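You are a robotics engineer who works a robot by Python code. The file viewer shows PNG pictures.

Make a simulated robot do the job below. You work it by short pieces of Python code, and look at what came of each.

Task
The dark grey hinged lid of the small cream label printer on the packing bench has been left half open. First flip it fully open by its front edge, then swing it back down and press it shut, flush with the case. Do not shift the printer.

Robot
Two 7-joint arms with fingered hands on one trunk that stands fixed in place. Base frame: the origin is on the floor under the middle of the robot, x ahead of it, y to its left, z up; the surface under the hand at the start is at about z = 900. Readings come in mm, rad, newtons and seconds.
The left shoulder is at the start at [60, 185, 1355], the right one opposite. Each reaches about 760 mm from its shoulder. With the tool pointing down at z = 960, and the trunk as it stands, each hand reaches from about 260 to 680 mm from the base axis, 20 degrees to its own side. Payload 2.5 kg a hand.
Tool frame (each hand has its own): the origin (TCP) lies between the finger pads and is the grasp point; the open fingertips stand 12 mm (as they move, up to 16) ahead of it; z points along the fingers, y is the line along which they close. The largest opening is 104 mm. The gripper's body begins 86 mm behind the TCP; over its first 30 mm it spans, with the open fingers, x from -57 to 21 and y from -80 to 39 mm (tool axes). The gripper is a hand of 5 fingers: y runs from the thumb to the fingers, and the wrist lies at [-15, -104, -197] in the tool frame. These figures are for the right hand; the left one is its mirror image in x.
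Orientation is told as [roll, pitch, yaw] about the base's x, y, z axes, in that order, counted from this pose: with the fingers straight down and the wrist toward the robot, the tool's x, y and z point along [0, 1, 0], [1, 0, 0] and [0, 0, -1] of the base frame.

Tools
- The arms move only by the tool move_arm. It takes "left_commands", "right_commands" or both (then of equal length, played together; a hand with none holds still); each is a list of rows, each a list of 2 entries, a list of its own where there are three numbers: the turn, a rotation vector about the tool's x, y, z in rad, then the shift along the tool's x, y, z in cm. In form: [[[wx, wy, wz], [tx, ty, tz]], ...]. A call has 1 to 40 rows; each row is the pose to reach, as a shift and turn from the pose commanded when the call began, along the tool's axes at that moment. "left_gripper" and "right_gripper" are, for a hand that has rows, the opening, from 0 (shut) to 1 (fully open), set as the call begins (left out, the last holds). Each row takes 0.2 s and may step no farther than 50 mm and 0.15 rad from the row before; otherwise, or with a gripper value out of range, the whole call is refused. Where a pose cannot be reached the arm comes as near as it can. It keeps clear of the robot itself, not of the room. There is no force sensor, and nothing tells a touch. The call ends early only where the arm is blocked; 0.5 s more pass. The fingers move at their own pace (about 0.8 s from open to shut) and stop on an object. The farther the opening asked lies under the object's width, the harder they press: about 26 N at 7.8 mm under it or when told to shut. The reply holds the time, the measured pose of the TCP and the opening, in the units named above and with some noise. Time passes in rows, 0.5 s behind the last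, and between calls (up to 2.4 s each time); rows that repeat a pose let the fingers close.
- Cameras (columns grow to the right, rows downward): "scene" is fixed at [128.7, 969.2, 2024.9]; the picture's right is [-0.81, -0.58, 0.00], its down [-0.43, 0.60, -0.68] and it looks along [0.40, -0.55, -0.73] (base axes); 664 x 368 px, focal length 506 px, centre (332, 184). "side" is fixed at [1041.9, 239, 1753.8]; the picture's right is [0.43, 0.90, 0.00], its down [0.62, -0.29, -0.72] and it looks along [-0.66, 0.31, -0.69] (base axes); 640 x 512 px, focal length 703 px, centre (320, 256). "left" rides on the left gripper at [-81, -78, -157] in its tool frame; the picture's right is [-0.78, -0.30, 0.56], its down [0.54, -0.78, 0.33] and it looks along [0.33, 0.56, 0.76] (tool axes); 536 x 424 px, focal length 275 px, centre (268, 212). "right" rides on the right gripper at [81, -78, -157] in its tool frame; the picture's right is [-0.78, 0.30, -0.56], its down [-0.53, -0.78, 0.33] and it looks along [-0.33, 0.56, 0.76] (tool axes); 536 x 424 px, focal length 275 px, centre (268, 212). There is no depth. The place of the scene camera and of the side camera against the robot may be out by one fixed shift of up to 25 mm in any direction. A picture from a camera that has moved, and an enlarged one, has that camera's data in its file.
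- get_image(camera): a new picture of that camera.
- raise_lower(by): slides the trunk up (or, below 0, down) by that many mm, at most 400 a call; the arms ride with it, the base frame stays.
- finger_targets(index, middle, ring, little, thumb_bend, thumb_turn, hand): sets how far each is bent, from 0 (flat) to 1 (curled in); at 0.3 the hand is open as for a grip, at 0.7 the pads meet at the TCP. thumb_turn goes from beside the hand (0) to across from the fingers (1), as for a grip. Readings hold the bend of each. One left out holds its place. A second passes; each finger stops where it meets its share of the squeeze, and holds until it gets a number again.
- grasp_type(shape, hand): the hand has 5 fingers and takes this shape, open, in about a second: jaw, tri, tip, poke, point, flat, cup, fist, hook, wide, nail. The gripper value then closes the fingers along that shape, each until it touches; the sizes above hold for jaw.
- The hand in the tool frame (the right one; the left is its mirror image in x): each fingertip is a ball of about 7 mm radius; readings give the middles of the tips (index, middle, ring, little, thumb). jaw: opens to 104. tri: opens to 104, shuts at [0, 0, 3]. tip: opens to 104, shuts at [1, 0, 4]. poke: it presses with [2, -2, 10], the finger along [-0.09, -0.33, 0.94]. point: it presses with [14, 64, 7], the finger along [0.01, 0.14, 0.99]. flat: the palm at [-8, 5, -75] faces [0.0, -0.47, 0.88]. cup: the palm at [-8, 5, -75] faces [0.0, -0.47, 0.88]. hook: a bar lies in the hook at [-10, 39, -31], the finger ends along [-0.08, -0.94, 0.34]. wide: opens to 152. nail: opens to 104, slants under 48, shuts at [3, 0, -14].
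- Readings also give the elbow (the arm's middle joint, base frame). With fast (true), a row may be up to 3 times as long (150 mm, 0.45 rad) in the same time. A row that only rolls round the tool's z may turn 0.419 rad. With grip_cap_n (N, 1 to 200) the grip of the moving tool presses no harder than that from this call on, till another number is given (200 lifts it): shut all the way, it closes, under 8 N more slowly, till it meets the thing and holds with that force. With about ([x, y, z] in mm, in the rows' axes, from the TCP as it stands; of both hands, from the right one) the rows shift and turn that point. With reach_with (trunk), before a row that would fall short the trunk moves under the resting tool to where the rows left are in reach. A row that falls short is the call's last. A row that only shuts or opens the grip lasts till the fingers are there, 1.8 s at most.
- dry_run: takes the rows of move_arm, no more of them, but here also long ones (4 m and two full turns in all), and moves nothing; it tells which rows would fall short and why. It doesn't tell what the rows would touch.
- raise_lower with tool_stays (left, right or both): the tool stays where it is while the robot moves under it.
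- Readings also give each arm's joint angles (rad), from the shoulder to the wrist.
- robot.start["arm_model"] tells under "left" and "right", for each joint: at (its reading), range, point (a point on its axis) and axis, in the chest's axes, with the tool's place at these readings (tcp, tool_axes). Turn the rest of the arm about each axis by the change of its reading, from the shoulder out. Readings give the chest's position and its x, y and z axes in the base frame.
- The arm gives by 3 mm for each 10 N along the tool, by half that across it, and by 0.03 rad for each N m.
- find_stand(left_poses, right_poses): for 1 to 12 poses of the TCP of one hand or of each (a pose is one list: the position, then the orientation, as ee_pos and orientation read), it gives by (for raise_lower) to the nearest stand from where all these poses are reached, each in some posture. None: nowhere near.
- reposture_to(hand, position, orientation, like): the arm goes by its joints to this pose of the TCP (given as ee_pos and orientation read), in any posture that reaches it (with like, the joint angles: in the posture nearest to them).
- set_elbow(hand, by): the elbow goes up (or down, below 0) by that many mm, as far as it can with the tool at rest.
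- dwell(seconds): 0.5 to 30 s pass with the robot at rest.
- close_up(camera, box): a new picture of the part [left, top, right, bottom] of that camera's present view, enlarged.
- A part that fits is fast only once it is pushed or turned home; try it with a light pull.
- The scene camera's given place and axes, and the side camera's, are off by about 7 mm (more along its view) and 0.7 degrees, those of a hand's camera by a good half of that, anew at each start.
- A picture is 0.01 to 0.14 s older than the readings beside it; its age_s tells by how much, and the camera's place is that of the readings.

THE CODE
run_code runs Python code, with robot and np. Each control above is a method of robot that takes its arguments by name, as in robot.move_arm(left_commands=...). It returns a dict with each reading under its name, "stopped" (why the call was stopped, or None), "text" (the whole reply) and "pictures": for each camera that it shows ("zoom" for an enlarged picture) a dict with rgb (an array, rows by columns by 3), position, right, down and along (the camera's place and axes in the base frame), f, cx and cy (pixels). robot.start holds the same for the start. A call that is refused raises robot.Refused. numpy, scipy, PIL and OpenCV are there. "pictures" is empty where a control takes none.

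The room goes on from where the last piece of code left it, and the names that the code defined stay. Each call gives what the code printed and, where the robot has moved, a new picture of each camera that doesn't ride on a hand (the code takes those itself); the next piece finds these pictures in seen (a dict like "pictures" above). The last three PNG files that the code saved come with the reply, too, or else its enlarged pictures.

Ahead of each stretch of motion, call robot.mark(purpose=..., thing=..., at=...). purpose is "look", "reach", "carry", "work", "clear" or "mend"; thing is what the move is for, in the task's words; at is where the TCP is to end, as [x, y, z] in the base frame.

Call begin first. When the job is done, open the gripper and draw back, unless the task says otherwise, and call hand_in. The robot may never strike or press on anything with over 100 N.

Request:
begin()

```text
The code runs in /workdir/runs/start0.
clock: 0.0
left_ee_pos: [293.2, 392.7, 1258.7]
left_orientation: [0.001, 0.0, -0.001]
left_grip_width: 103.8
left_shape: jaw
left_bend: [0.3, 0.3, 0.3, 0.3, 0.3, 0.97]
left_fingertips: [[-6.1, 58.1, 2.8], [11.4, 58.9, 4.1], [28.3, 60.3, 0.2], [43.9, 57.3, -19.3], [-0.5, -59.0, 1.4]]
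left_joint angles: [-0.534, 1.121, 1.319, 2.199, 1.496, -1.752, 0.192]
left_elbow: [12.3, 435.3, 1267.0]
right_ee_pos: [495.1, 22.8, 1298.6]
right_orientation: [0.0, 0.001, -0.001]
right_grip_width: 103.6
right_shape: jaw
right_bend: [0.3, 0.3, 0.3, 0.3, 0.3, 0.97]
right_fingertips: [[6.2, 58.1, 2.7], [-10.3, 58.3, 3.7], [-27.8, 58.8, -0.2], [-43.3, 57.7, -18.9], [-0.1, -59.6, 2.1]]
right_joint angles: [1.796, 0.239, -1.34, 1.539, -1.986, 1.674, -1.911]
right_elbow: [319.7, -228.9, 1419.8]
trunk travel left (down, up): [-750.0, 190.0]
chest position: [1.0, -0.9, 1354.1]
chest axes: [[1.0, 0.0, 0.0], [0.0, 1.0, 0.0], [0.0, 0.0, 1.0]]
at 0 s; pictures: scene, side
```

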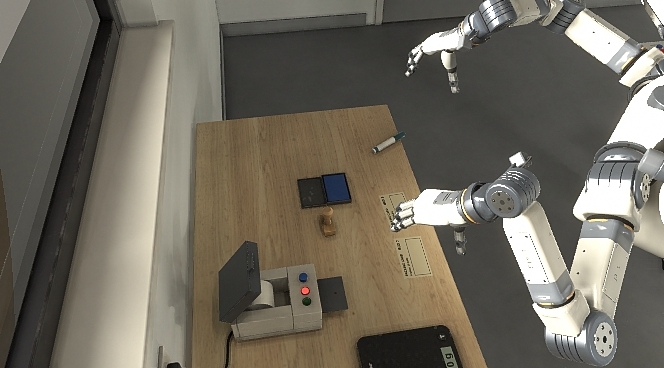

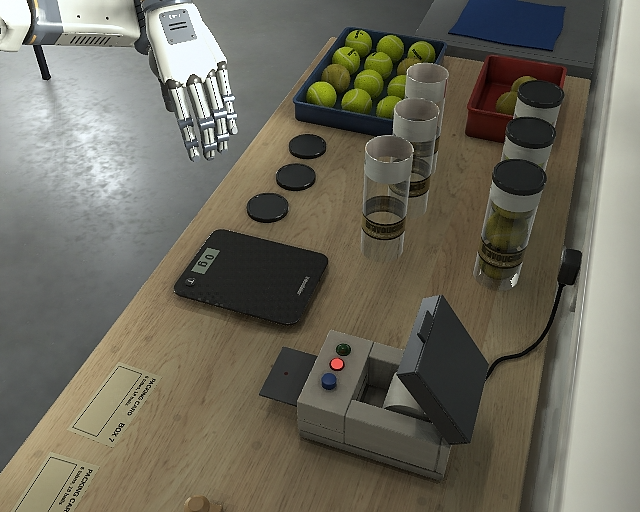

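```python
from PIL import Image
import json
print(robot.start.keys())
print(robot.start['arm_model'])
for k,v in robot.start['pictures'].items():
    print(k,{a:b for a,b in v.items() if a!='rgb'})
z1=robot.close_up(camera='side',box=[250,280,510,490])
z2=robot.close_up(camera='scene',box=[205,230,360,350])
for z,n in((z1,'a'),(z2,'b')):
    p=z['pictures']['zoom']; print({a:b for a,b in p.items() if a!='rgb'}, p['rgb'].shape)
    Image.fromarray(p['rgb']).save(n+'.png')
```

```text
dict_keys(['stopped', 'text', 'clock', 'left_ee_pos', 'left_orientation', 'left_grip_width', 'left_shape', 'left_bend', 'left_fingertips', 'left_joint angles', 'left_elbow', 'right_ee_pos', 'right_orientation', 'right_grip_width', 'right_shape', 'right_bend', 'right_fingertips', 'right_joint angles', 'right_elbow', 'trunk travel left (down, up)', 'chest position', 'chest axes', 'pictures', 'arm_model'])
{'left': {'at': [-0.53407, 1.11998, 1.31895, 2.19911, 1.4954, -1.75144, 0.19164], 'range': [[-1.15192, 2.96706], [-0.40143, 2.56563], [-2.56563, 2.56563], [0.03491, 2.51327], [-2.86234, 2.86234], [-2.00713, 2.00713], [-3.00197, 3.00197]], 'point': [[60.0, 126.2, 0.0], [60.0, 185.0, 0.0], [42.0, 257.9, -30.4], [13.3, 436.5, -88.8], [72.6, 440.4, -27.2], [189.8, 407.2, 100.9], [222.9, 407.2, 57.0]], 'axis': [[0.0, -1.0, 0.0], [0.8607, 0.0, -0.5091], [0.2218, -0.9001, 0.375], [0.7194, -0.1086, -0.6861], [-0.6629, 0.1877, -0.7248], [-0.1526, -0.9816, -0.1146], [-0.6019, 0.0004, 0.7986]], 'slides': [False, False, False, False, False, False, False], 'tcp': [294.2, 392.1, -96.3], 'tool_axes': [[0.0005, 1.0, -0.0001], [1.0, -0.0005, 0.0001], [0.0001, -0.0001, -1.0]]}, 'right': {'at': [1.79542, 0.23841, -1.33971, 1.53868, -1.98531, 1.67325, -1.91061], 'range': [[-1.15192, 2.96706], [-0.40143, 2.56563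], [-2.56563, 2.56563], [0.03491, 2.51327], [-2.86234, 2.86234], [-2.00713, 2.00713], [-3.00197, 3.00197]], 'point': [[60.0, -126.2, 0.0], [60.0, -185.0, 0.0], [136.7, -204.1, 17.5], [319.2, -229.9, 63.9], [355.0, -157.2, 91.5], [390.9, 8.7, 141.2], [424.0, 8.6, 97.3]], 'axis': [[0.0, -1.0, 0.0], [0.2228, 0.0, -0.9749], [0.9473, -0.2362, 0.2165], [-0.2696, -0.2225, 0.9369], [0.2034, 0.9378, 0.2813], [-0.7529, 0.3335, -0.5674], [0.6018, -0.0001, -0.7986]], 'slides': [False, False, False, False, False, False, False], 'tcp': [495.4, 23.6, -56.0], 'tool_axes': [[0.0003, 1.0, 0.0001], [1.0, -0.0003, 0.0], [0.0, 0.0001, -1.0]]}}
scene {'position': array([ 128.7,  969.2, 2024.9]), 'right': array([-0.8115, -0.5844,  0.    ]), 'down': array([-0.4286,  0.5951, -0.6798]), 'along': array([ 0.3973, -0.5516, -0.7334]), 'f': 505.5, 'cx': 332.0, 'cy': 184.0, 'age_s': 0.111}
right {'position': array([ 418.3,  103.9, 1457.1]), 'right': array([ 0.2962, -0.7753,  0.5578]), 'down': array([-0.7769, -0.5353, -0.3316]), 'along': array([ 0.5556, -0.3352, -0.7609]), 'f': 275.3, 'cx': 268.0, 'cy': 212.0, 'age_s': 0.029}
left {'position': array([ 216.4,  310.7, 1414.9]), 'right': array([-0.2969, -0.776 , -0.5564]), 'down': array([-0.7755,  0.536 , -0.3336]), 'along': array([ 0.5571,  0.3324, -0.761 ]), 'f': 275.3, 'cx': 268.0, 'cy': 212.0, 'age_s': 0.026}
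side {'position': array([1041.9,  239. , 1753.8]), 'right': array([0.4257, 0.9048, 0.    ]), 'down': array([ 0.6242, -0.2937, -0.7239]), 'along': array([-0.655 ,  0.3082, -0.6899]), 'f': 703.4, 'cx': 320.0, 'cy': 256.0, 'age_s': 0.069}
{'position': array([1041.9,  239. , 1753.8]), 'right': array([0.4257, 0.9048, 0.    ]), 'down': array([ 0.6242, -0.2937, -0.7239]), 'along': array([-0.655 ,  0.3082, -0.6899]), 'f': 1714.8, 'cx': 173.7, 'cy': -58.5, 'age_s': 0.069} (512, 640, 3)
{'position': array([ 128.7,  969.2, 2024.9]), 'right': array([-0.8115, -0.5844,  0.    ]), 'down': array([-0.4286,  0.5951, -0.6798]), 'along': array([ 0.3973, -0.5516, -0.7334]), 'f': 1550.3, 'cx': 483.8, 'cy': -141.1, 'age_s': 0.111} (368, 664, 3)
at 0 s; pictures: a.png, b.png
```

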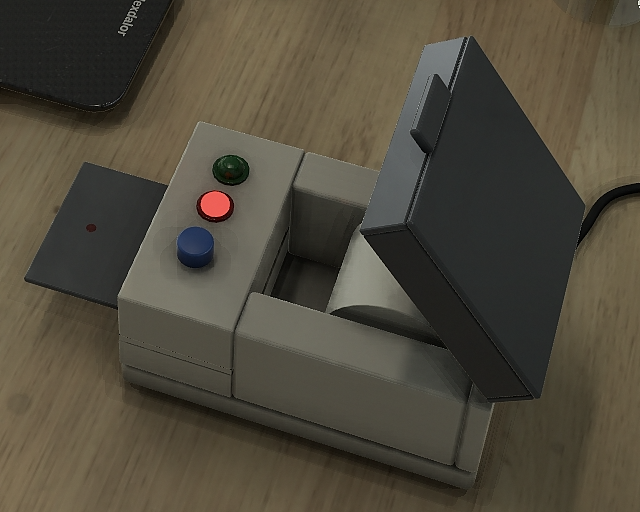

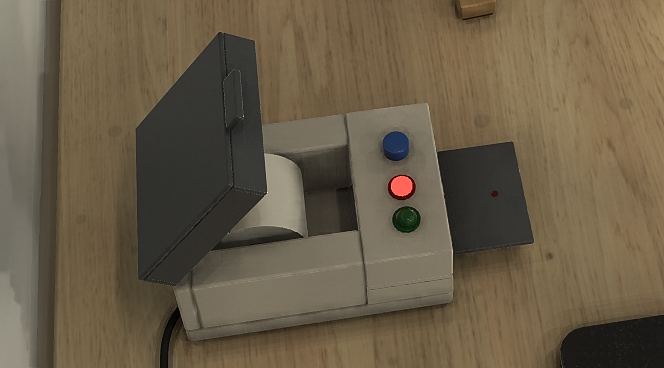

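```python
A=z1['pictures']['zoom'];B=z2['pictures']['zoom']
def ray(c,u,v):
    d=np.array(c['along'])+np.array(c['right'])*(u-c['cx'])/c['f']+np.array(c['down'])*(v-c['cy'])/c['f']
    return np.array(c['position']),d/np.linalg.norm(d)
def tri(*obs):
    M=np.zeros((3,3));b=np.zeros(3);rs=[ray(*o) for o in obs]
    for p,d in rs:
        P=np.eye(3)-np.outer(d,d);M+=P;b+=P@p
    x=np.linalg.solve(M,b)
    return x,[float(np.linalg.norm(np.cross(x-p,d))) for p,d in rs]
def proj(c,x):
    r=np.array(x)-np.array(c['position']);z=r@np.array(c['along'])
    return np.array([c['cx']+c['f']*(r@np.array(c['right']))/z,c['cy']+c['f']*(r@np.array(c['down']))/z])
def onz(c,u,v,z):
    p,d=ray(c,u,v);return p+d*(z-p[2])/d[2]
np.set_printoptions(precision=1,suppress=True)
pts={'blue':((195,243),(396,142)),'red':((215,205),(401,186)),'green':((231,166),(406,217)),'dot':((91,228),(494,194)),
'trayc1':((24,279),(514,142)),'trayc2':((86,162),(534,243)),
'case f near side':((119,298),(428,103)),'case f far':((199,122),(453,253)),
'seam near':((236,324),(346,114)),'seam far':((305,151),(366,265)),
'lid top front near':((408,226),(222,33)),'lid top front far':((470,37),(233,188)),
'lid bot front near':((362,230),(255,40)),'lid bot front far':((426,44),(266,192)),
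'lid top back far':((585,207),(139,279)),'lid top back near':((540,398),(136,129))}
for k,(a,b) in pts.items():
    print(k,*tri((A,*a),(B,*b)))
for k in('left','right'):
    Image.fromarray(robot.start['pictures'][k]['rgb']).save(k+'.png')
```

```text
blue [ 556.4  483.7 1015.4] [3.5878194549415925, 3.5878194549415015]
red [ 533.1  507.5 1007.1] [3.982331762105713, 3.9823317621054772]
green [ 513.6  526.8 1008.6] [3.81604356699075, 3.8160435669905977]
dot [487.7 451.6 963.7] [3.4932145887380277, 3.4932145887380557]
trayc1 [502.9 404.  962.8] [2.7899292623122114, 2.7899292623122918]
trayc2 [439.8 467.8 961.1] [2.551674298705943, 2.551674298706059]
case f near side [ 563.3  436.  1004.1] [2.96255921899782, 2.9625592189979244]
case f far [ 471.1  527.1 1000.7] [3.2458540156917763, 3.2458540156917435]
seam near [ 606.3  483.  1008.5] [3.6760353828714445, 3.676035382871466]
seam far [ 516.1  571.9 1001.3] [3.403505328532258, 3.403505328532173]
lid top front near [ 664.   538.3 1128.6] [4.577135148952153, 4.5771351489522045]
lid top front far [ 574.3  627.4 1126. ] [3.956802320004612, 3.9568023200046256]
lid bot front near [ 648.8  523.4 1115.8] [3.7878223927892476, 3.787822392789531]
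lid bot front far [ 560.3  612.  1114.1] [4.235038550616117, 4.235038550616196]
lid top back far [ 629.1  680.8 1022.8] [5.450131755394152, 5.450131755393948]
lid top back near [ 716.9  593.1 1025.3] [5.839187469037057, 5.839187469037055]
at 0 s; pictures: left.png, right.png
```

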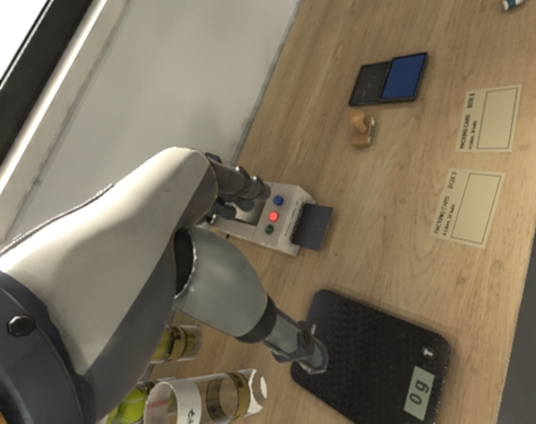

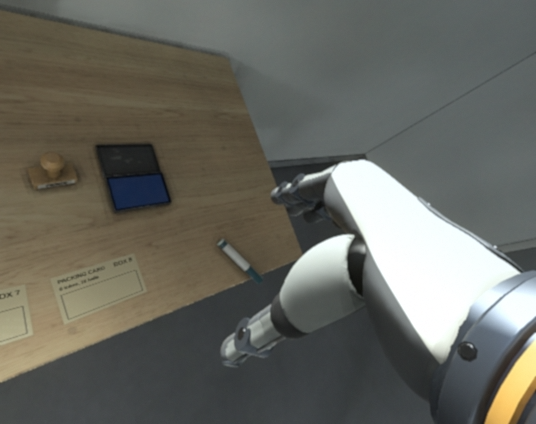

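```python
def cu(cam,box,name):
    z=robot.close_up(camera=cam,box=box);p=z['pictures']['zoom']
    Image.fromarray(p['rgb']).save(name+'.png');return p
L1=cu('left',[200,160,350,280],'l1')
S1=cu('side',[140,50,270,170],'s1')
C1=cu('scene',[375,175,495,265],'c1')
```

```text
at 0 s; pictures: l1.png, s1.png, c1.png
```

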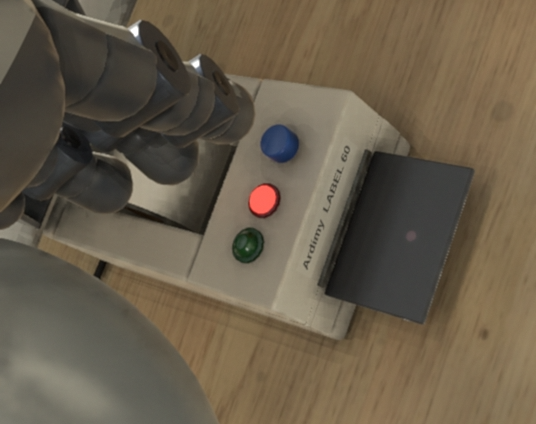

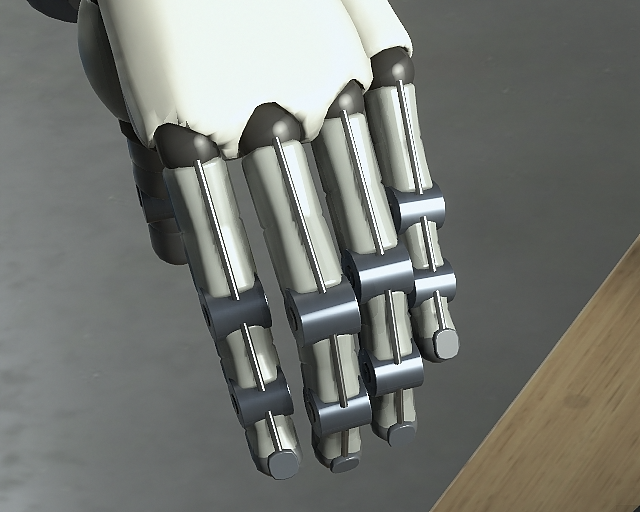

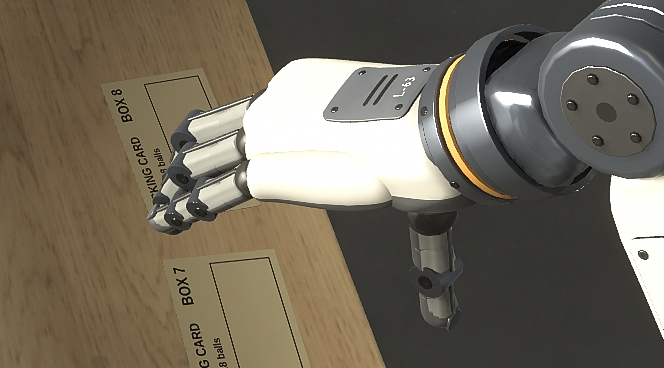

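```python
from scipy.spatial.transform import Rotation as Rot
R0=np.array([[0,1,0],[1,0,0],[0,0,-1.]]).T
def Rof(o): return Rot.from_euler('xyz',o).as_matrix()@R0
st=robot.start
def tipsw(r,h='left'):
    return np.array(r[h+'_ee_pos'])+np.array(r[h+'_fingertips'])@Rof(r[h+'_orientation']).T
T=tipsw(st);print(T)
for t in T: print(proj(S1,t),proj(C1,t))
for k,(a,b),l in [('blue',pts['blue'],(281,143)),('red',pts['red'],(264,200)),('green',pts['green'],(247,245)),('dot',pts['dot'],(411,236)),('t1',pts['trayc1'],(473,168)),('t2',pts['trayc2'],(423,323))]:
    x,_=tri((A,*a),(B,*b));print(k,x,proj(L1,x),l, tri((A,*a),(B,*b),(L1,*l)))
C2=cu('scene',[395,15,475,100],'c2')
for t in tipsw(st,'right'): print(proj(C2,t))
```

```text
[[ 351.3  386.5 1255.9]
 [ 352.1  404.  1254.6]
 [ 353.5  420.9 1258.5]
 [ 350.5  436.5 1278. ]
 [ 234.2  392.3 1257.3]]
[238.2 472.3] [250.1 207.9]
[299.4 462. ] [229.8 232.9]
[356.6 438.3] [209.8 249.9]
[398.7 361.5] [202.7 249.4]
[140.6 259.1] [474.1 335.2]
blue [ 556.4  483.7 1015.4] [220.5 117.1] (281, 143) (array([549.8, 477.6, 995.7]), [11.046718822779228, 15.796698156726631, 17.95520116229779])
red [ 533.1  507.5 1007.1] [208.4 176.6] (264, 200) (array([526.8, 502.1, 988.9]), [10.174223587950783, 14.852668125779395, 16.54398438269002])
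green [ 513.6  526.8 1008.6] [190.2 220.9] (247, 245) (array([507. , 521.6, 990.3]), [10.39436422228008, 14.84921919385539, 16.779678936116408])
dot [487.7 451.6 963.7] [353.2 211.8] (411, 236) (array([480., 445., 946.]), [9.621182161855824, 15.019080686004115, 16.791524257437587])
t1 [502.9 404.  962.8] [414.5 144.8] (473, 168) (array([495.3, 396.7, 945.6]), [9.497077420968555, 14.484560192540593, 16.544752300087])
t2 [439.8 467.8 961.1] [363.  299.9] (423, 323) (array([431.9, 461. , 944.2]), [10.160046808564774, 13.87553992323091, 16.729788250168863])
[253.3 291.3]
[267.2 278.5]
[282.4 257.6]
[301.9 217.3]
[451.1 360.9]
at 0 s; pictures: c2.png
```

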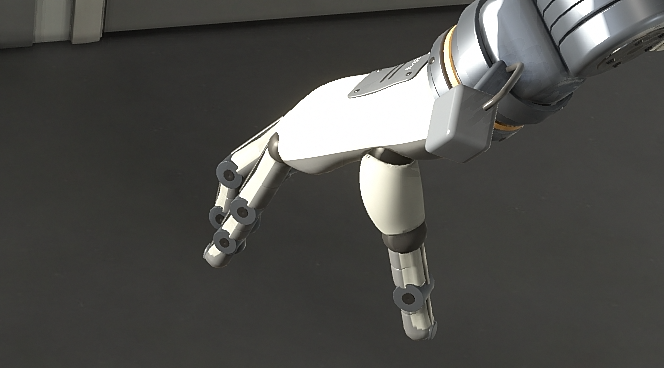

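```python
L2=cu('left',[340,40,536,260],'l2')
R2=cu('right',[0,130,200,350],'r2')
C3=cu('scene',[285,160,445,290],'c3')
```

```text
at 0 s; pictures: l2.png, r2.png, c3.png
```

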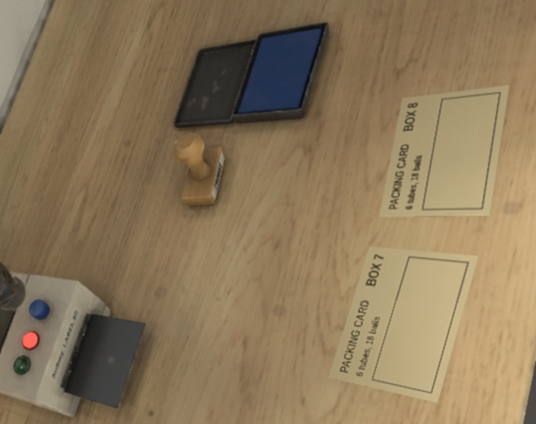

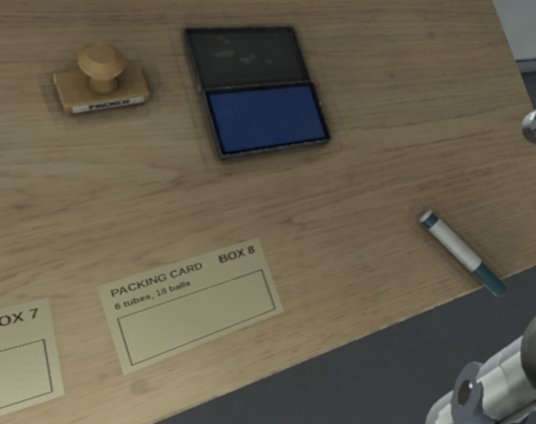

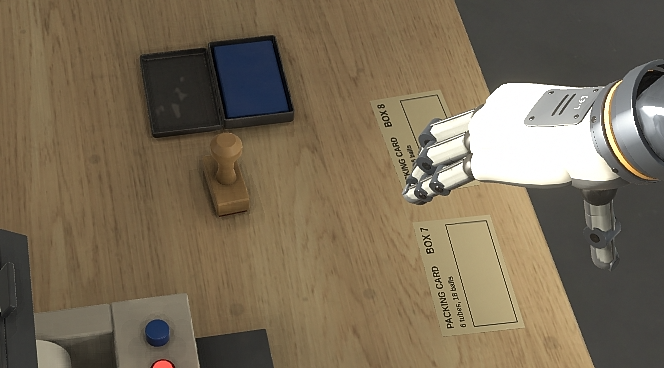

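```python
S2=cu('side',[0,340,220,512],'s2')
S3=cu('side',[160,200,350,350],'s3')
L3=cu('left',[280,275,470,424],'l3')
```

```text
at 0 s; pictures: s2.png, s3.png, l3.png
```

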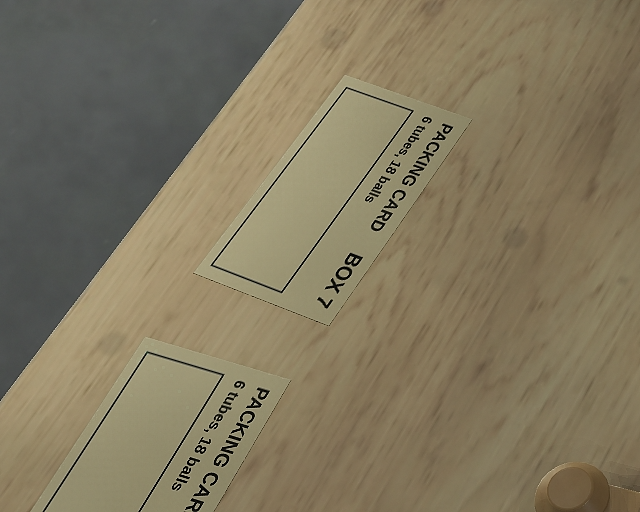

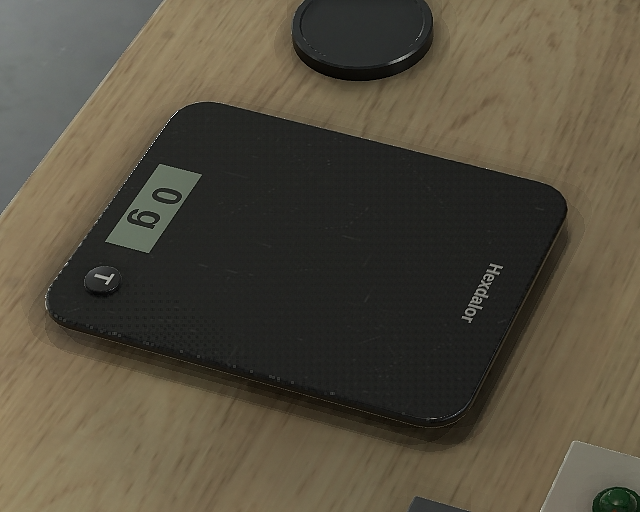

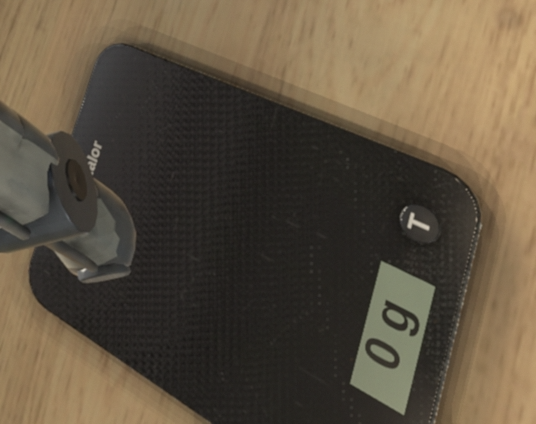

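```python
from scipy.optimize import least_squares
for c,n in[(A,'side'),(S1,'side'),(S2,'side'),(S3,'side'),(B,'scene'),(C1,'scene'),(C2,'scene'),(C3,'scene'),(L1,'left'),(L2,'left'),(L3,'left'),(R2,'right')]:
    c['name']=n
feat={
'7TL':[(L2,331,377),(S2,472,120),(C3,443,336)],'7TR':[(L2,369,247),(S2,330,325),(C3,414,221),(R2,49,298)],
'7BR':[(L2,478,256),(S2,193,273),(C3,490,215),(R2,64,395)],'7BL':[(L2,438,402),(S2,346,75),(C3,525,328)],
'8TL':[(L2,379,217),(S2,291,379),(R2,98,286)],'8TR':[(L2,402,98),(C3,371,100),(R2,258,238)],
'8BR':[(L2,509,85),(C3,441,90),(R2,283,311)],'8BL':[(L2,488,215),(S2,145,337),(R2,124,374)],
'i1':[(R2,184,29),(C3,152,137),(L2,175,125)],'i2':[(R2,293,27),(C3,139,56),(L2,200,49)],'i3':[(R2,330,140),(C3,275,35),(L2,328,23)],
'd1':[(S3,159,164),(L3,404,415)],'d2':[(S3,202,174),(L3,350,384)],'d3':[(S3,149,254),(L3,381,261)],'d4':[(S3,105,241),(L3,435,286)],'T':[(S3,102,279),(L3,419,222)],
}
for k,(a,b) in pts.items(): feat[k]=[(A,*a),(B,*b)]
for k,l in[('blue',(281,143)),('red',(264,200)),('green',(247,245)),('dot',(411,236)),('trayc1',(473,168)),('trayc2',(423,323))]: feat[k].append((L1,*l))
TR_=tipsw(st,'right')
known=[(S1,T[0],275,455),(S1,T[1],337,448),(S1,T[2],394,423),(S1,T[3],437,341),(S1,T[4],170,245),(C1,T[4],439,310),(C1,T[3],167,222),(C2,TR_[0],215,255),(C2,TR_[4],420,324)]
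names=['side','scene','left','right']
def corr(c,P):
    i=names.index(c['name']);q=P[3+6*i:9+6*i]
    d=dict(c)
    if i<2:
        Rm=Rot.from_rotvec(q[3:]).as_matrix();d['position']=np.array(c['position'])+q[:3]+P[:3]
    else:
        M=np.array([c['right'],c['down'],c['along']]).T
        Rm=Rot.from_rotvec(M@q[3:]).as_matrix();d['position']=np.array(c['position'])+M@q[:3]
    for a in('right','down','along'): d[a]=Rm@np.array(c[a])
    return d
def fit():
    keys=list(feat)
    x0=np.concatenate([np.zeros(27)]+[tri(*feat[k])[0] for k in keys])
    def res(x):
        P=x[:27];r=list(P[:3]/14)
        for i in range(4):
            q=P[3+6*i:9+6*i];s=1 if i<2 else .6
            r+=list(q[:3]/(5*s))+list(q[3:]/(0.008*s))
        cache={}
        def cc(c):
            if id(c) not in cache: cache[id(c)]=corr(c,P)
            return cache[id(c)]
        for j,k in enumerate(keys):
            for c,u,v in feat[k]:
                r+=list((proj(cc(c),x[27+3*j:30+3*j])-[u,v])/1.5)
        for c,X,u,v in known:
            dist=np.linalg.norm(X-c['position'])
            r+=list((proj(cc(c),X)-[u,v])/(1.5*c['f']/dist))
        return np.array(r)
    s=least_squares(res,x0,loss='soft_l1',x_scale='jac')
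    return s.x[:27],{k:s.x[27+3*j:30+3*j] for j,k in enumerate(keys)},s
P,X,s=fit()
print(s.cost,P[:3]);
with np.printoptions(precision=4): print(P[3:].reshape(4,6))
for k in X: print(k,X[k],[np.round(proj(corr(c,P),X[k])-[u,v],1).tolist() for c,u,v in feat[k]])
for c,Xk,u,v in known: print(proj(corr(c,P),Xk)-[u,v])
```

```text
18.152030137956814 [ -3.7 -10.3 -11.7]
[[-1.1808 -0.299   2.888   0.0017  0.0025 -0.0002]
 [ 0.7044 -0.7719 -5.3242  0.0018  0.0122 -0.0064]
 [-4.8652  1.465   1.1422 -0.0032 -0.0096  0.0011]
 [-0.3349  0.478  -4.9348 -0.0026 -0.0011  0.0031]]
7TL [365.7 286.4 898.9] [[-1.7, 0.3], [-0.8, 0.2], [0.3, 0.2]]
7TR [452.3 193.7 899.2] [[0.6, -0.5], [-0.7, -0.0], [-1.0, 1.1], [-0.7, -0.6]]
7BR [396.6 141.7 898.7] [[0.4, 0.2], [0.9, 0.0], [0.6, -0.7], [0.4, -0.0]]
7BL [310.  235.3 898.9] [[-1.4, 1.0], [-0.6, 0.3], [0.4, -0.5]]
8TL [473.  171.3 899.5] [[0.1, -0.7], [-0.1, 0.3], [-1.0, 0.2]]
8TR [566.4  86.6 900.2] [[0.5, -0.2], [-0.3, 0.2], [-0.3, -0.2]]
8BR [516.1  30.3 898.5] [[-0.2, 0.3], [-0.4, -0.6], [0.0, 0.6]]
8BL [422.8 115.1 899.9] [[0.4, -0.5], [0.6, 0.0], [0.1, 0.3]]
i1 [717.6 257.2 902.3] [[0.5, 0.2], [0.3, -0.8], [-1.0, 1.7]]
i2 [794.  180.  904.6] [[0.8, -0.4], [0.7, -0.0], [-0.5, 0.8]]
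i3 [690.3  79.7 914. ] [[0.3, -0.1], [0.3, 0.7], [-0.3, -0.4]]
d1 [143.1 433.4 916. ] [[0.3, -0.1], [0.3, -0.1]]
d2 [160.3 450.8 916.6] [[0.3, -0.2], [0.3, -0.1]]
d3 [203.6 407.8 916. ] [[0.1, -0.0], [0.1, -0.0]]
d4 [186.6 390.3 917.1] [[-0.6, 0.2], [-0.5, 0.3]]
T [213.6 380.8 919.3] [[0.0, -0.0], [0.0, -0.0]]
blue [537.9 476.  993.9] [[-0.6, 0.5], [1.0, 1.5], [-1.4, -0.6]]
red [515.2 500.2 987.7] [[1.0, -0.2], [0.6, -0.1], [0.5, -0.3]]
green [495.5 519.5 989.3] [[0.3, 0.1], [0.8, 0.4], [-0.1, -0.5]]
dot [469.4 443.9 943.8] [[1.1, -0.2], [0.4, -0.3], [0.6, -0.1]]
trayc1 [485.  395.8 942.7] [[0.6, -0.4], [-0.9, -1.0], [1.1, 0.4]]
trayc2 [421.8 459.9 942. ] [[-0.5, 0.3], [-0.5, -0.6], [-0.3, 0.8]]
case f near side [545.3 427.9 982.9] [[-0.4, -0.1], [-0.6, 0.2]]
case f far [453.3 519.9 982.4] [[0.1, 0.0], [0.1, -0.0]]
seam near [588.9 475.3 987.4] [[-0.4, -0.1], [-0.5, 0.1]]
seam far [498.8 564.8 982.9] [[-0.5, -0.1], [-0.7, 0.2]]
lid top front near [ 647.3  531.  1109.1] [[0.1, 0.0], [0.2, -0.0]]
lid top front far [ 557.9  620.7 1109.2] [[-0.5, -0.1], [-0.6, 0.1]]
lid bot front near [ 632.   516.3 1096.1] [[-0.6, -0.1], [-1.0, 0.2]]
lid bot front far [ 543.6  605.2 1097.1] [[0.3, 0.0], [0.3, -0.1]]
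lid top back far [ 613.   673.8 1004.6] [[0.1, 0.0], [0.2, -0.0]]
lid top back near [ 700.8  585.6 1004.5] [[0.2, 0.0], [0.3, -0.0]]
[0.1 0.3]
[-0.5 -2.9]
[-0.  -1.7]
[-0.3  2.9]
[ 3.8 -1.9]
[ 0.6 -1.4]
[-2.2 -0.4]
[4.3 0.2]
[-1.1  2. ]
at 0 s; pictures: none, as the robot has not moved
```

```python
S4=cu('side',[390,385,500,485],'s4')
S5=cu('side',[385,285,495,385],'s5')
C4=cu('scene',[210,280,320,345],'c4')
```

```text
at 0 s; pictures: s4.png, s5.png, c4.png
```

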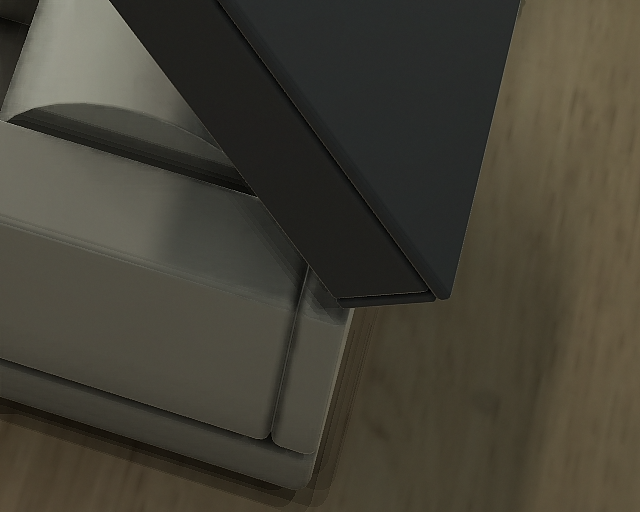

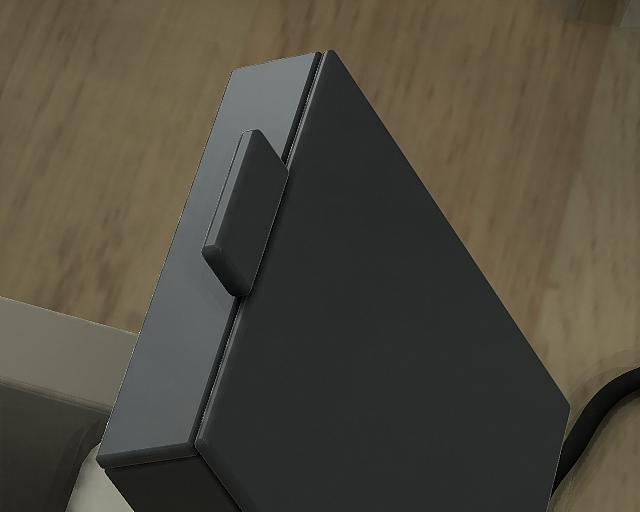

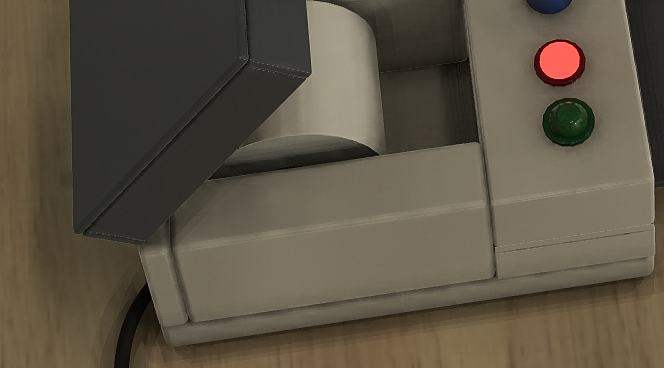

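```python
for c,n in[(S4,'side'),(S5,'side'),(C4,'scene')]: c['name']=n
cc=lambda c:corr(c,P)
wv=(X['lid top front far']-X['lid top front near'])+(X['lid top back far']-X['lid top back near'])+(X['case f far']-X['case f near side'])+(X['seam far']-X['seam near'])
wv[2]=0;wv/=np.linalg.norm(wv);uv=np.array([wv[1],-wv[0],0]);zv=np.array([0,0,1.])
print(np.degrees(np.arctan2(uv[1],uv[0])))
O=(X['lid top back far']+X['lid top back near'])/2;O[2]=0
M=np.array([uv,wv,zv]).T
loc=lambda x:M.T@(np.array(x)-O)
glob=lambda l:O+M@np.array(l,float)
for k in pts: print(k,loc(X[k]))
def onw(c,u,v,w):
    p,d=ray(cc(c),u,v);t=(w-(p-O)@wv)/(d@wv);return loc(p+t*d)
print('near side w=-63')
for n,p in [('lid back bottom',(341,303)),('lid back top',(450,297)),('case back top',(352,322)),('case back bottom',(300,492)),('wall top',(0,222)),('wall top2',(300,305))]:
    print(n,onw(S4,*p,-63.5))
for n,p in [('lid front bottom',(102,468)),('lid front top',(203,450))]:
    print(n,onw(S5,*p,-63.5))
print('far side')
for n,p in [('lid back bottom',(143,243)),('lid back top',(77,236)),('lid front bottom',(311,74)),('lid front top',(243,60)),('wall top',(487,206)),('wall top2',(178,246)),('case back bottom',(168,347)),('case front bottom',(655,274))]:
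    print(n,onw(C4,*p,63.5))
C5=cu('scene',[215,235,295,305],'c5');C5['name']='scene'
```

```text
44.99681123243894
blue [-192.8  -24.5  993.9]
red [-191.8    8.6  987.7]
green [-192.    36.2  989.3]
dot [-264.     1.2  943.8]
trayc1 [-286.9  -43.8  942.7]
trayc2 [-286.3   46.2  942. ]
case f near side [-221.6  -63.8  982.9]
case f far [-221.7   66.3  982.4]
seam near [-157.2  -61.1  987.4]
seam far [-157.6   65.9  982.9]
lid top front near [ -76.5  -63.  1109.1]
lid top front far [ -76.3   63.6 1109.2]
lid bot front near [ -97.8  -62.6 1096.1]
lid bot front far [ -97.4   62.8 1097.1]
lid top back far [   0.1   62.2 1004.6]
lid top back near [  -0.1  -62.2 1004.5]
near side w=-63
lid back bottom [-23.9 -63.5 991.3]
lid back top [  -0.2  -63.5 1007. ]
case back top [-20.4 -63.5 984.9]
case back bottom [-23.1 -63.5 903.1]
wall top [-107.3  -63.5  981.9]
wall top2 [-33.1 -63.5 985.4]
lid front bottom [ -96.8  -63.5 1093.7]
lid front top [ -75.3  -63.5 1109.9]
far side
lid back bottom [-23.4  63.5 990.8]
lid back top [  -0.4   63.5 1003.8]
lid front bottom [ -97.7   63.5 1096.3]
lid front top [ -75.1   63.5 1112.2]
wall top [-155.5   63.5  979.5]
wall top2 [-35.9  63.5 984.3]
case back bottom [-21.3  63.5 901.5]
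case front bottom [-221.7   63.5  900.1]
at 0 s; pictures: c5.png
```

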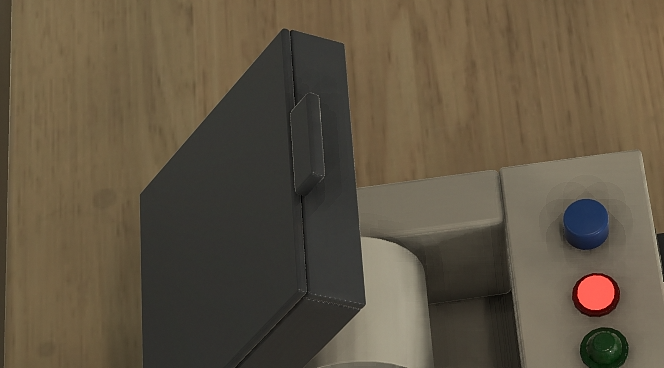

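```python
for n,a,b in[('tab near tip',(209,250),(313,94)),('tab far tip',(250,132),(317,177)),('tab far root top',(288,172),(296,195)),('tab near root top',(246,294),(291,112))]:
    x,e=tri((cc(S5),*a),(cc(C5),*b));print(n,loc(x),e)
SC=dict(st['pictures']['scene']);SC['name']='scene';SD=dict(st['pictures']['side']);SD['name']='side'
for p in[(197,124),(192,360),(386,105),(485,365)]: print('bench edge',loc(onz(cc(SC),*p,899.5)))
for p in[(592,80),(520,510),(335,38),(0,472)]: print('bench edge',loc(onz(cc(SD),*p,899.5)))
for p in[(498,280),(383,250),(570,285)]: print('tubes',loc(onz(cc(SD),*p,899.5)))
print('shoulder',loc([60,185,1355]))
am=st['arm_model']['left']
def fk(q,chest=np.array([1,-0.9,1354.1]),full=False):
    Rm=np.eye(3);t=np.zeros(3);pp=[]
    for i in range(7):
        p=np.array(am['point'][i]);pp.append(Rm@p+t+chest)
        Ri=Rot.from_rotvec(np.array(am['axis'][i])*(q[i]-am['at'][i])).as_matrix()
        t=t+Rm@(p-Ri@p);Rm=Rm@Ri
    pos=Rm@np.array(am['tcp'])+t+chest;Rt=Rm@np.array(am['tool_axes']).T
    return (pos,Rt,pp) if full else (pos,Rt)
pos,Rt,pp=fk(st['left_joint angles'],full=True);print(pos,Rt,np.array(pp))
print([np.linalg.norm(pp[i]-pp[j]) for i,j in[(1,3),(3,5),(5,6)]],Rt.T@(pp[5]-pos),Rt.T@(pp[6]-pos))
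Image.fromarray(SC['rgb']).resize((1328,736),Image.LANCZOS).save('sc.png')
```

```text
tab near tip [ -86.   -19.3 1123.5] [0.3888444371973035, 0.3888444371973139]
tab far tip [ -85.4   19.5 1122.7] [0.7417049549406526, 0.7417049549405672]
tab far root top [ -75.7   19.6 1112.4] [0.3411027470827504, 0.34110274708283744]
tab near root top [ -76.1  -19.7 1112.6] [0.49218317391175487, 0.4921831739116694]
bench edge [  75.4 -722.6  899.5]
bench edge [ 78.2  91.1 899.5]
bench edge [-568.  -721.6  899.5]
bench edge [-568.8  209.7  899.5]
bench edge [  85.2 1078.7  899.5]
bench edge [ 79.6 -66.6 899.5]
bench edge [-559.1 1075.4  899.5]
bench edge [-573.7 -245.9  899.5]
tubes [-14.4 333.8 899.5]
tubes [-217.5  339.5  899.5]
tubes [101.1 362.9 899.5]
shoulder [-736.5  107.6 1355. ]
[ 295.2  391.1 1258. ] [[ 0.  1. -0.]
 [ 1. -0.  0.]
 [ 0. -0. -1.]] [[  61.   125.3 1354.1]
 [  61.   184.1 1354.1]
 [  43.   257.  1323.8]
 [  14.4  435.7 1265.5]
 [  73.7  439.5 1327.1]
 [ 190.9  406.2 1455.2]
 [ 224.   406.2 1411.3]]
[np.float64(270.77403866149257), np.float64(260.7620164826952), np.float64(54.98017824634629)] [  15.  -104.4 -197.2] [  15.   -71.3 -153.3]
at 0 s; pictures: sc.png
```

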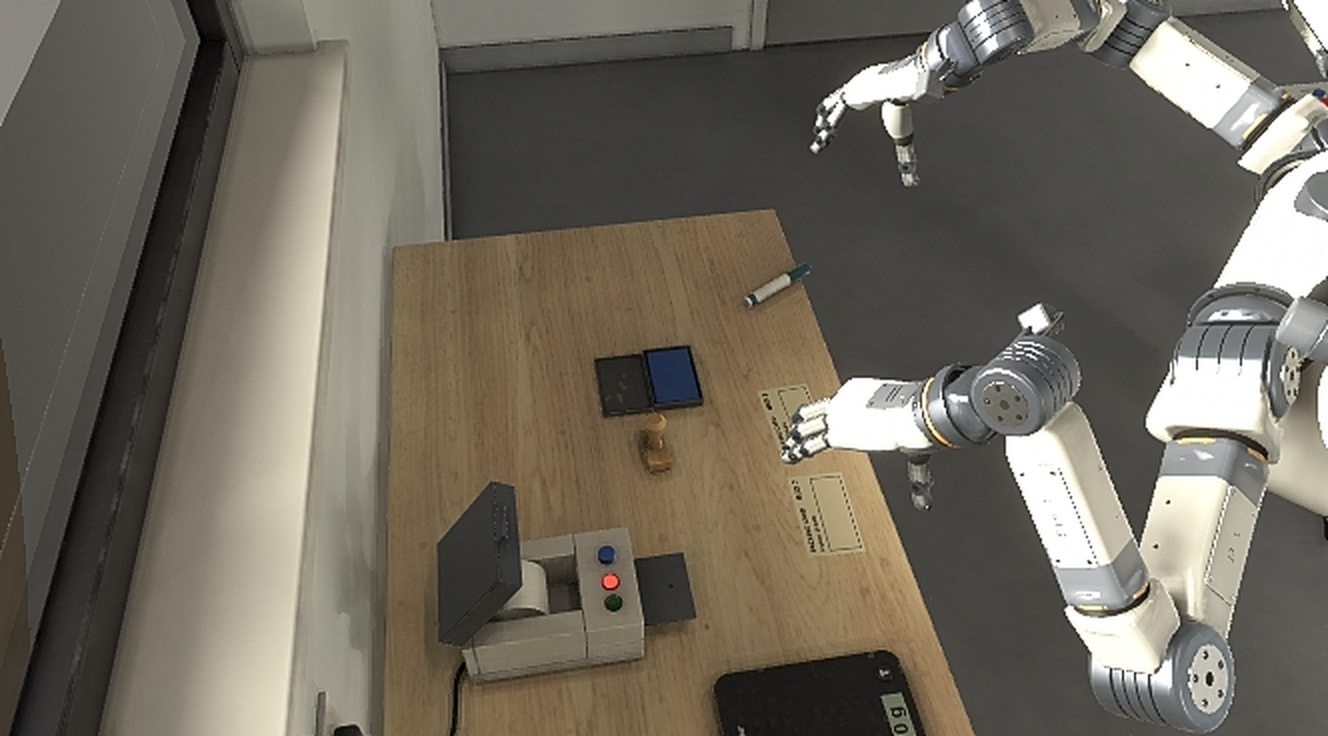

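```python
Rr=Rof(st['right_orientation']);pr=np.array(st['right_ee_pos'])
def intool(c,u,v,x,Rt,p0):
    p,d=ray(cc(c),u,v);p=Rt.T@(p-p0);d=Rt.T@d;return p+d*(x-p[0])/d[0]
for n,p,x in[('PIP little',(229,174),-43),('DIP little',(217,215),-43),('MCP',(276,146),10),('PIP',(242,212),8),('DIP',(224,243),7),('tip',(215,255),6),('th tip',(420,324),0),('th ip',(410,298),0)]:
    print(n,intool(C2,*p,x,Rr,pr))
Rl=Rof(st['left_orientation']);pl=np.array(st['left_ee_pos'])
for n,p,x in[('MCP',(188,150),-10),('PIP',(236,308),-8),('DIP',(262,400),-7),('tip',(275,455),-6)]:
    print(n,intool(S1,*p,x,Rl,pl))
for p in[(221,120),(220,40)]: print('wall/floor',loc(onz(cc(SC),*p,0)))
for p in[(172,30),(143,360)]:
  for u_ in(80,100): 
    pp_,d=ray(cc(SC),*p);t=(u_-(pp_-O)@uv)/(d@uv);print('sill',loc(pp_+t*d))
C6=cu('scene',[400,30,470,100],'c6');C6['name']='scene'
S6=cu('side',[480,200,640,420],'s6');S6['name']='side'
```

```text
PIP little [-43.   82.1 -13.7]
DIP little [-43.   85.9  15. ]
MCP [ 10.   33.4 -77.5]
PIP [  8.   47.7 -30.4]
DIP [ 7.  56.  -6.6]
tip [ 6.  60.8  3.8]
th tip [  0.  -59.9   0.7]
th ip [ -0.  -51.4 -12.4]
MCP [-10.   27.  -77.2]
PIP [ -8.   46.3 -38.7]
DIP [ -7.   56.3 -14.8]
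tip [-6.  57.7  3. ]
wall/floor [  110.3 -1816.9     0. ]
wall/floor [   98.7 -2710.7     0. ]
sill [  80.  -722.6 1246.6]
sill [ 100.  -841.7 1178.4]
sill [  80.   245.7 1257.1]
sill [ 100.   213.2 1189.9]
at 0 s; pictures: c6.png, s6.png
```

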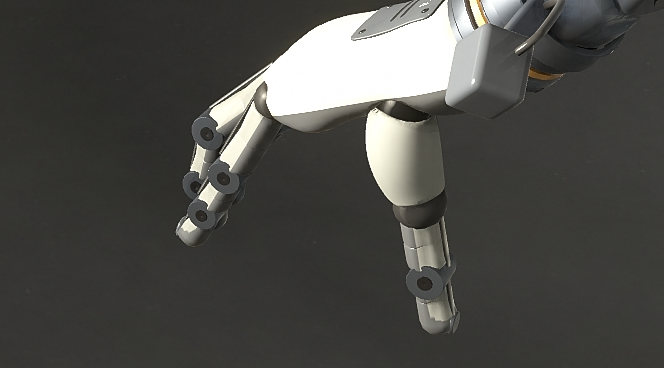

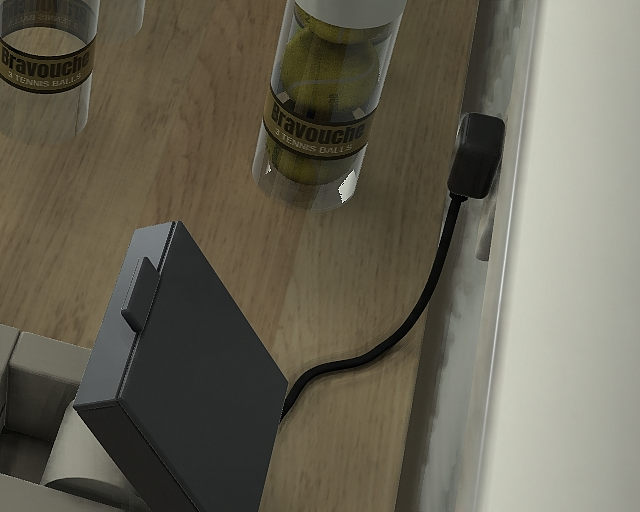

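```python
H=np.array([-20.5,985.5])
def lidpt(th,r,n,w=0):
    t=np.radians(th);q=H+r*np.array([-np.cos(t),np.sin(t)])+n*np.array([np.sin(t),np.cos(t)])
    return glob([q[0],w,q[1]])
def Rtool(pitch,yaw):  # pitch: tool z below the horizontal
    return Rot.from_euler('z',yaw,degrees=True).as_matrix()@Rot.from_euler('y',-(90-pitch),degrees=True).as_matrix()@R0
TIP=np.array([-14,63,0.])
def pose(tip,pitch,yaw):
    Rm=Rtool(pitch,yaw);return np.array(tip)-Rm@TIP,Rm
def rows(cur,poses):
    p0,Rc=cur
    return [[Rot.from_matrix(Rc.T@Rm).as_rotvec().tolist(),(Rc.T@(p-p0)/10).tolist()] for p,Rm in poses]
cur0=(np.array([293.7,392.4,1258.7]),R0.copy())
print(Rtool(50,40).round(2))
for drop in(200,):
  for pitch,yaw in[(50,42),(45,42),(55,42),(50,45)]:
    ps=[pose(lidpt(th,142,13,8)+[0,0,drop],pitch,yaw) for th in(55,70,85,95,100,104,107,110,112,114,116)]
    r=robot.dry_run(left_commands=rows(cur0,ps));print(drop,pitch,yaw,r['text'][:900],'\n')
```

```text
[[-0.6  0.6  0.5]
 [ 0.8  0.5  0.4]
 [ 0.   0.6 -0.8]]
200 50 42 left hand would fall short: row 10, 11 (row 10: the arm is stretched; short by 5.0 mm and 0.0 rad; no clear posture reaches the last pose from here; with reach_with the robot looks for a place from which the rows are in reach)
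left fingertips at the last pose, as now bent (base frame): [[683.0, 677.0, 1302.0], [673.0, 691.0, 1302.0], [660.0, 702.0, 1305.0], [639.0, 704.0, 1318.0], [612.0, 621.0, 1227.0]] 

200 45 42 left hand would fall short: row 11 (row 11: the arm is stretched; short by 7.0 mm and 0.0 rad; no clear posture reaches the last pose from here; with reach_with the robot looks for a place from which the rows are in reach)
left fingertips at the last pose, as now bent (base frame): [[683.0, 678.0, 1302.0], [673.0, 691.0, 1302.0], [660.0, 702.0, 1305.0], [638.0, 703.0, 1317.0], [617.0, 626.0, 1220.0]] 

200 55 42 left hand would fall short: row 9, 10, 11 (row 9: the arm is stretched; short by 6.0 mm and 0.0 rad; no clear posture reaches the last pose from here; with reach_with the robot looks for a place from which the rows are in reach)
left fingertips at the last pose, as now bent (base frame): [[683.0, 677.0, 1302.0], [672.0, 691.0, 1302.0], [660.0, 702.0, 1306.0], [640.0, 704.0, 1320.0], [607.0, 617.0, 1236.0]] 

200 50 45 left hand would fall short: row 10, 11 (row 10: the arm is stretched; short by 5.0 mm and 0.0 rad; no clear posture reaches the last pose from here; with reach_with the robot looks for a place from which the rows are in reach)
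left fingertips at the last pose, as now bent (base frame): [[683.0, 677.0, 1302.0], [672.0, 690.0, 1302.0], [658.0, 701.0, 1305.0], [638.0, 701.0, 1318.0], [615.0, 617.0, 1227.0]]
at 0 s; pictures: scene, side
```

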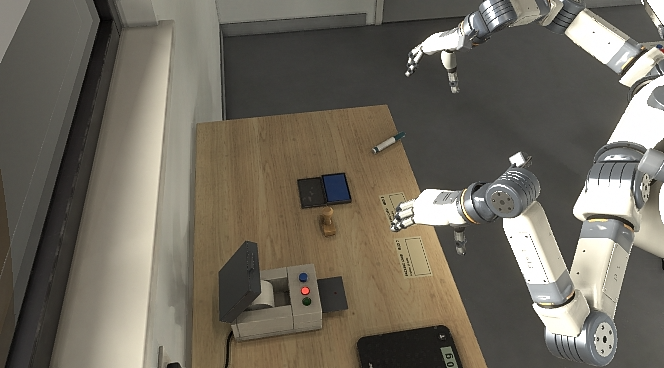

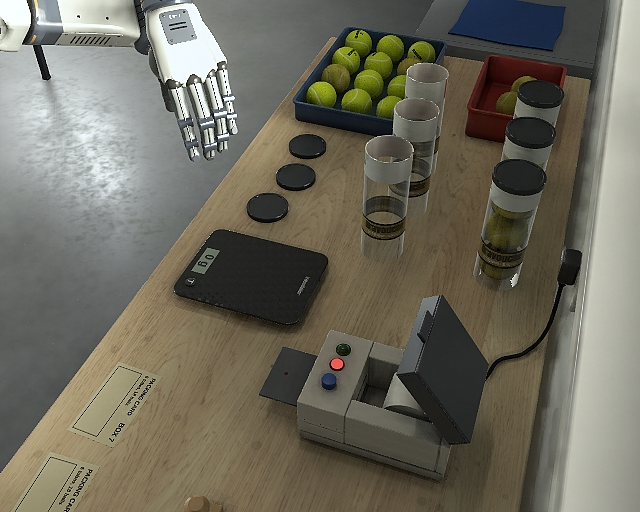

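```python
for p in[(505,300),(480,480),(522,60)]:
    print([loc(onz(cc(S6),*p,z)).round(0).tolist() for z in(1100,1180,1250)])
sill=dict(st['pictures'])
def interp(keys,n):
    # keys: list of parameter vectors -> n samples, linear
    keys=np.array(keys,float);t=np.linspace(0,len(keys)-1,n+1)[1:]
    return np.array([np.interp(t,np.arange(len(keys)),keys[:,i]) for i in range(keys.shape[1])]).T
def ease(n): 
    t=np.arange(1,n+1)/n;return t*t*(3-2*t)*0.6+0.4*t
drop=200
tip0=cur0[0]-[0,0,drop]+cur0[1]@TIP;print(loc(tip0))
pre=lidpt(55,150,-22,6);print(loc(pre))
def bez(a,b,c,t): return (1-t)**2*a+2*t*(1-t)*b+t*t*c
mid=glob([-250,30,1125])
app=[pose(bez(tip0,mid,pre,t),90-42*t,42*t) for t in ease(11)]
opn=[pose(lidpt(th,142,13,6),48,42) for th in np.linspace(50,110,9)]
drag=[pose(lidpt(th,138,12,6),48+(110-th)*0.5,42) for th in np.linspace(110,78,5)]
hop=[pose(lidpt(78,r,n,4),68,42) for r,n in[(160,10),(163,28),(150,40),(142,35)]]
cl=[pose(lidpt(th,142-(78-th)/78*18,33,0),68+(78-th)/78*20,42) for th in np.linspace(70,0,9)]
allp=[(p+[0,0,drop],Rm) for p,Rm in app+opn+drag+hop+cl]
print(len(allp))
r=robot.dry_run(left_commands=rows(cur0,allp));print(r['text']);print(r.keys())
```

```text
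[[94.0, 75.0, 1100.0], [81.0, -3.0, 1180.0], [69.0, -71.0, 1250.0]]
[[92.0, -43.0, 1100.0], [79.0, -106.0, 1180.0], [67.0, -161.0, 1250.0]]
[[88.0, 274.0, 1100.0], [75.0, 171.0, 1180.0], [64.0, 81.0, 1250.0]]
[-390.    34.6 1058.7]
[-124.6    6.  1095.8]
38
every row is in reach
left fingertips at the last pose, as now bent (base frame): [[546.0, 530.0, 1215.0], [536.0, 543.0, 1214.0], [525.0, 556.0, 1218.0], [512.0, 565.0, 1237.0], [455.0, 456.0, 1212.0]]
dict_keys(['stopped', 'text', 'every row is in reach', 'left fingertips at the last pose, as now bent (base frame)', 'pictures'])
at 0 s; pictures: scene, side
```

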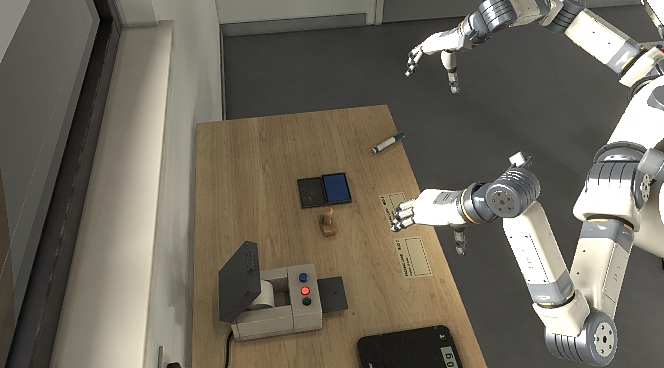

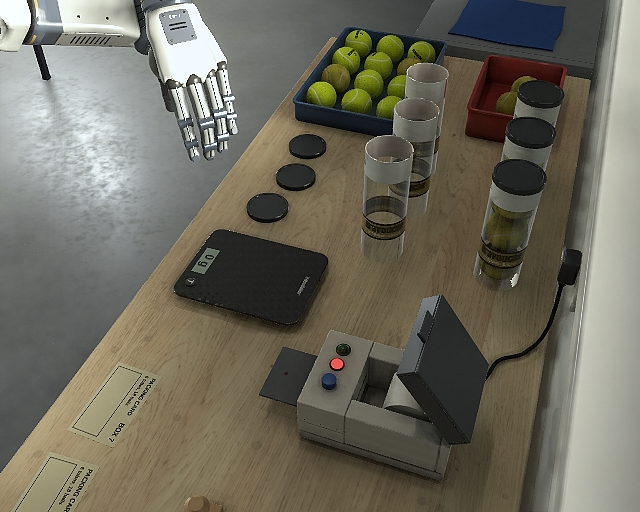

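```python
endp=pose(pre,48,42)[0]
robot.mark(purpose='reach',thing="front edge of the label printer's lid",at=endp.tolist())
r1=robot.grasp_type(shape='point',hand='left')
r2=robot.raise_lower(by=-200)
print(r1['left_fingertips'],r1['left_bend']);print(r2['text'])
```

```text
[[-13.8, 64.3, -0.2], [9.0, -8.2, -52.0], [25.0, -9.4, -58.8], [38.1, -10.1, -61.5], [-18.4, 33.6, -26.5]] [0.28, 0.96, 0.98, 0.96, 0.99, 0.63]
clock: 4.7
left_ee_pos: [295.2, 392.9, 1059.0]
left_orientation: [0.001, 0.0, -0.001]
left_grip_width: 96.2
left_shape: point
left_bend: [0.29, 1.0, 1.0, 1.0, 0.99, 0.87]
left_fingertips: [[-13.3, 62.3, -0.5], [10.1, -7.2, -58.0], [25.0, -9.4, -62.0], [36.8, -9.7, -66.8], [-18.4, 31.0, -27.3]]
left_joint angles: [-0.531, 1.115, 1.314, 2.201, 1.492, -1.751, 0.19]
left_elbow: [10.5, 435.4, 1066.6]
right_ee_pos: [495.7, 24.8, 1099.7]
right_orientation: [0.0, 0.001, -0.001]
right_grip_width: 103.6
right_shape: jaw
right_bend: [0.3, 0.3, 0.3, 0.3, 0.3, 0.97]
right_fingertips: [[6.2, 58.1, 2.7], [-10.3, 58.3, 3.7], [-27.8, 58.8, -0.2], [-43.3, 57.7, -18.9], [-0.1, -59.6, 2.1]]
right_joint angles: [1.792, 0.239, -1.339, 1.541, -1.988, 1.674, -1.909]
right_elbow: [318.7, -226.2, 1219.0]
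trunk travel left (down, up): [-550.0, 390.0]
chest position: [1.1, 0.4, 1156.6]
chest axes: [[1.0, 0.0, 0.0], [0.0, 1.0, 0.0], [0.0, 0.0, 1.0]]
at 5 s; pictures: scene, side
```

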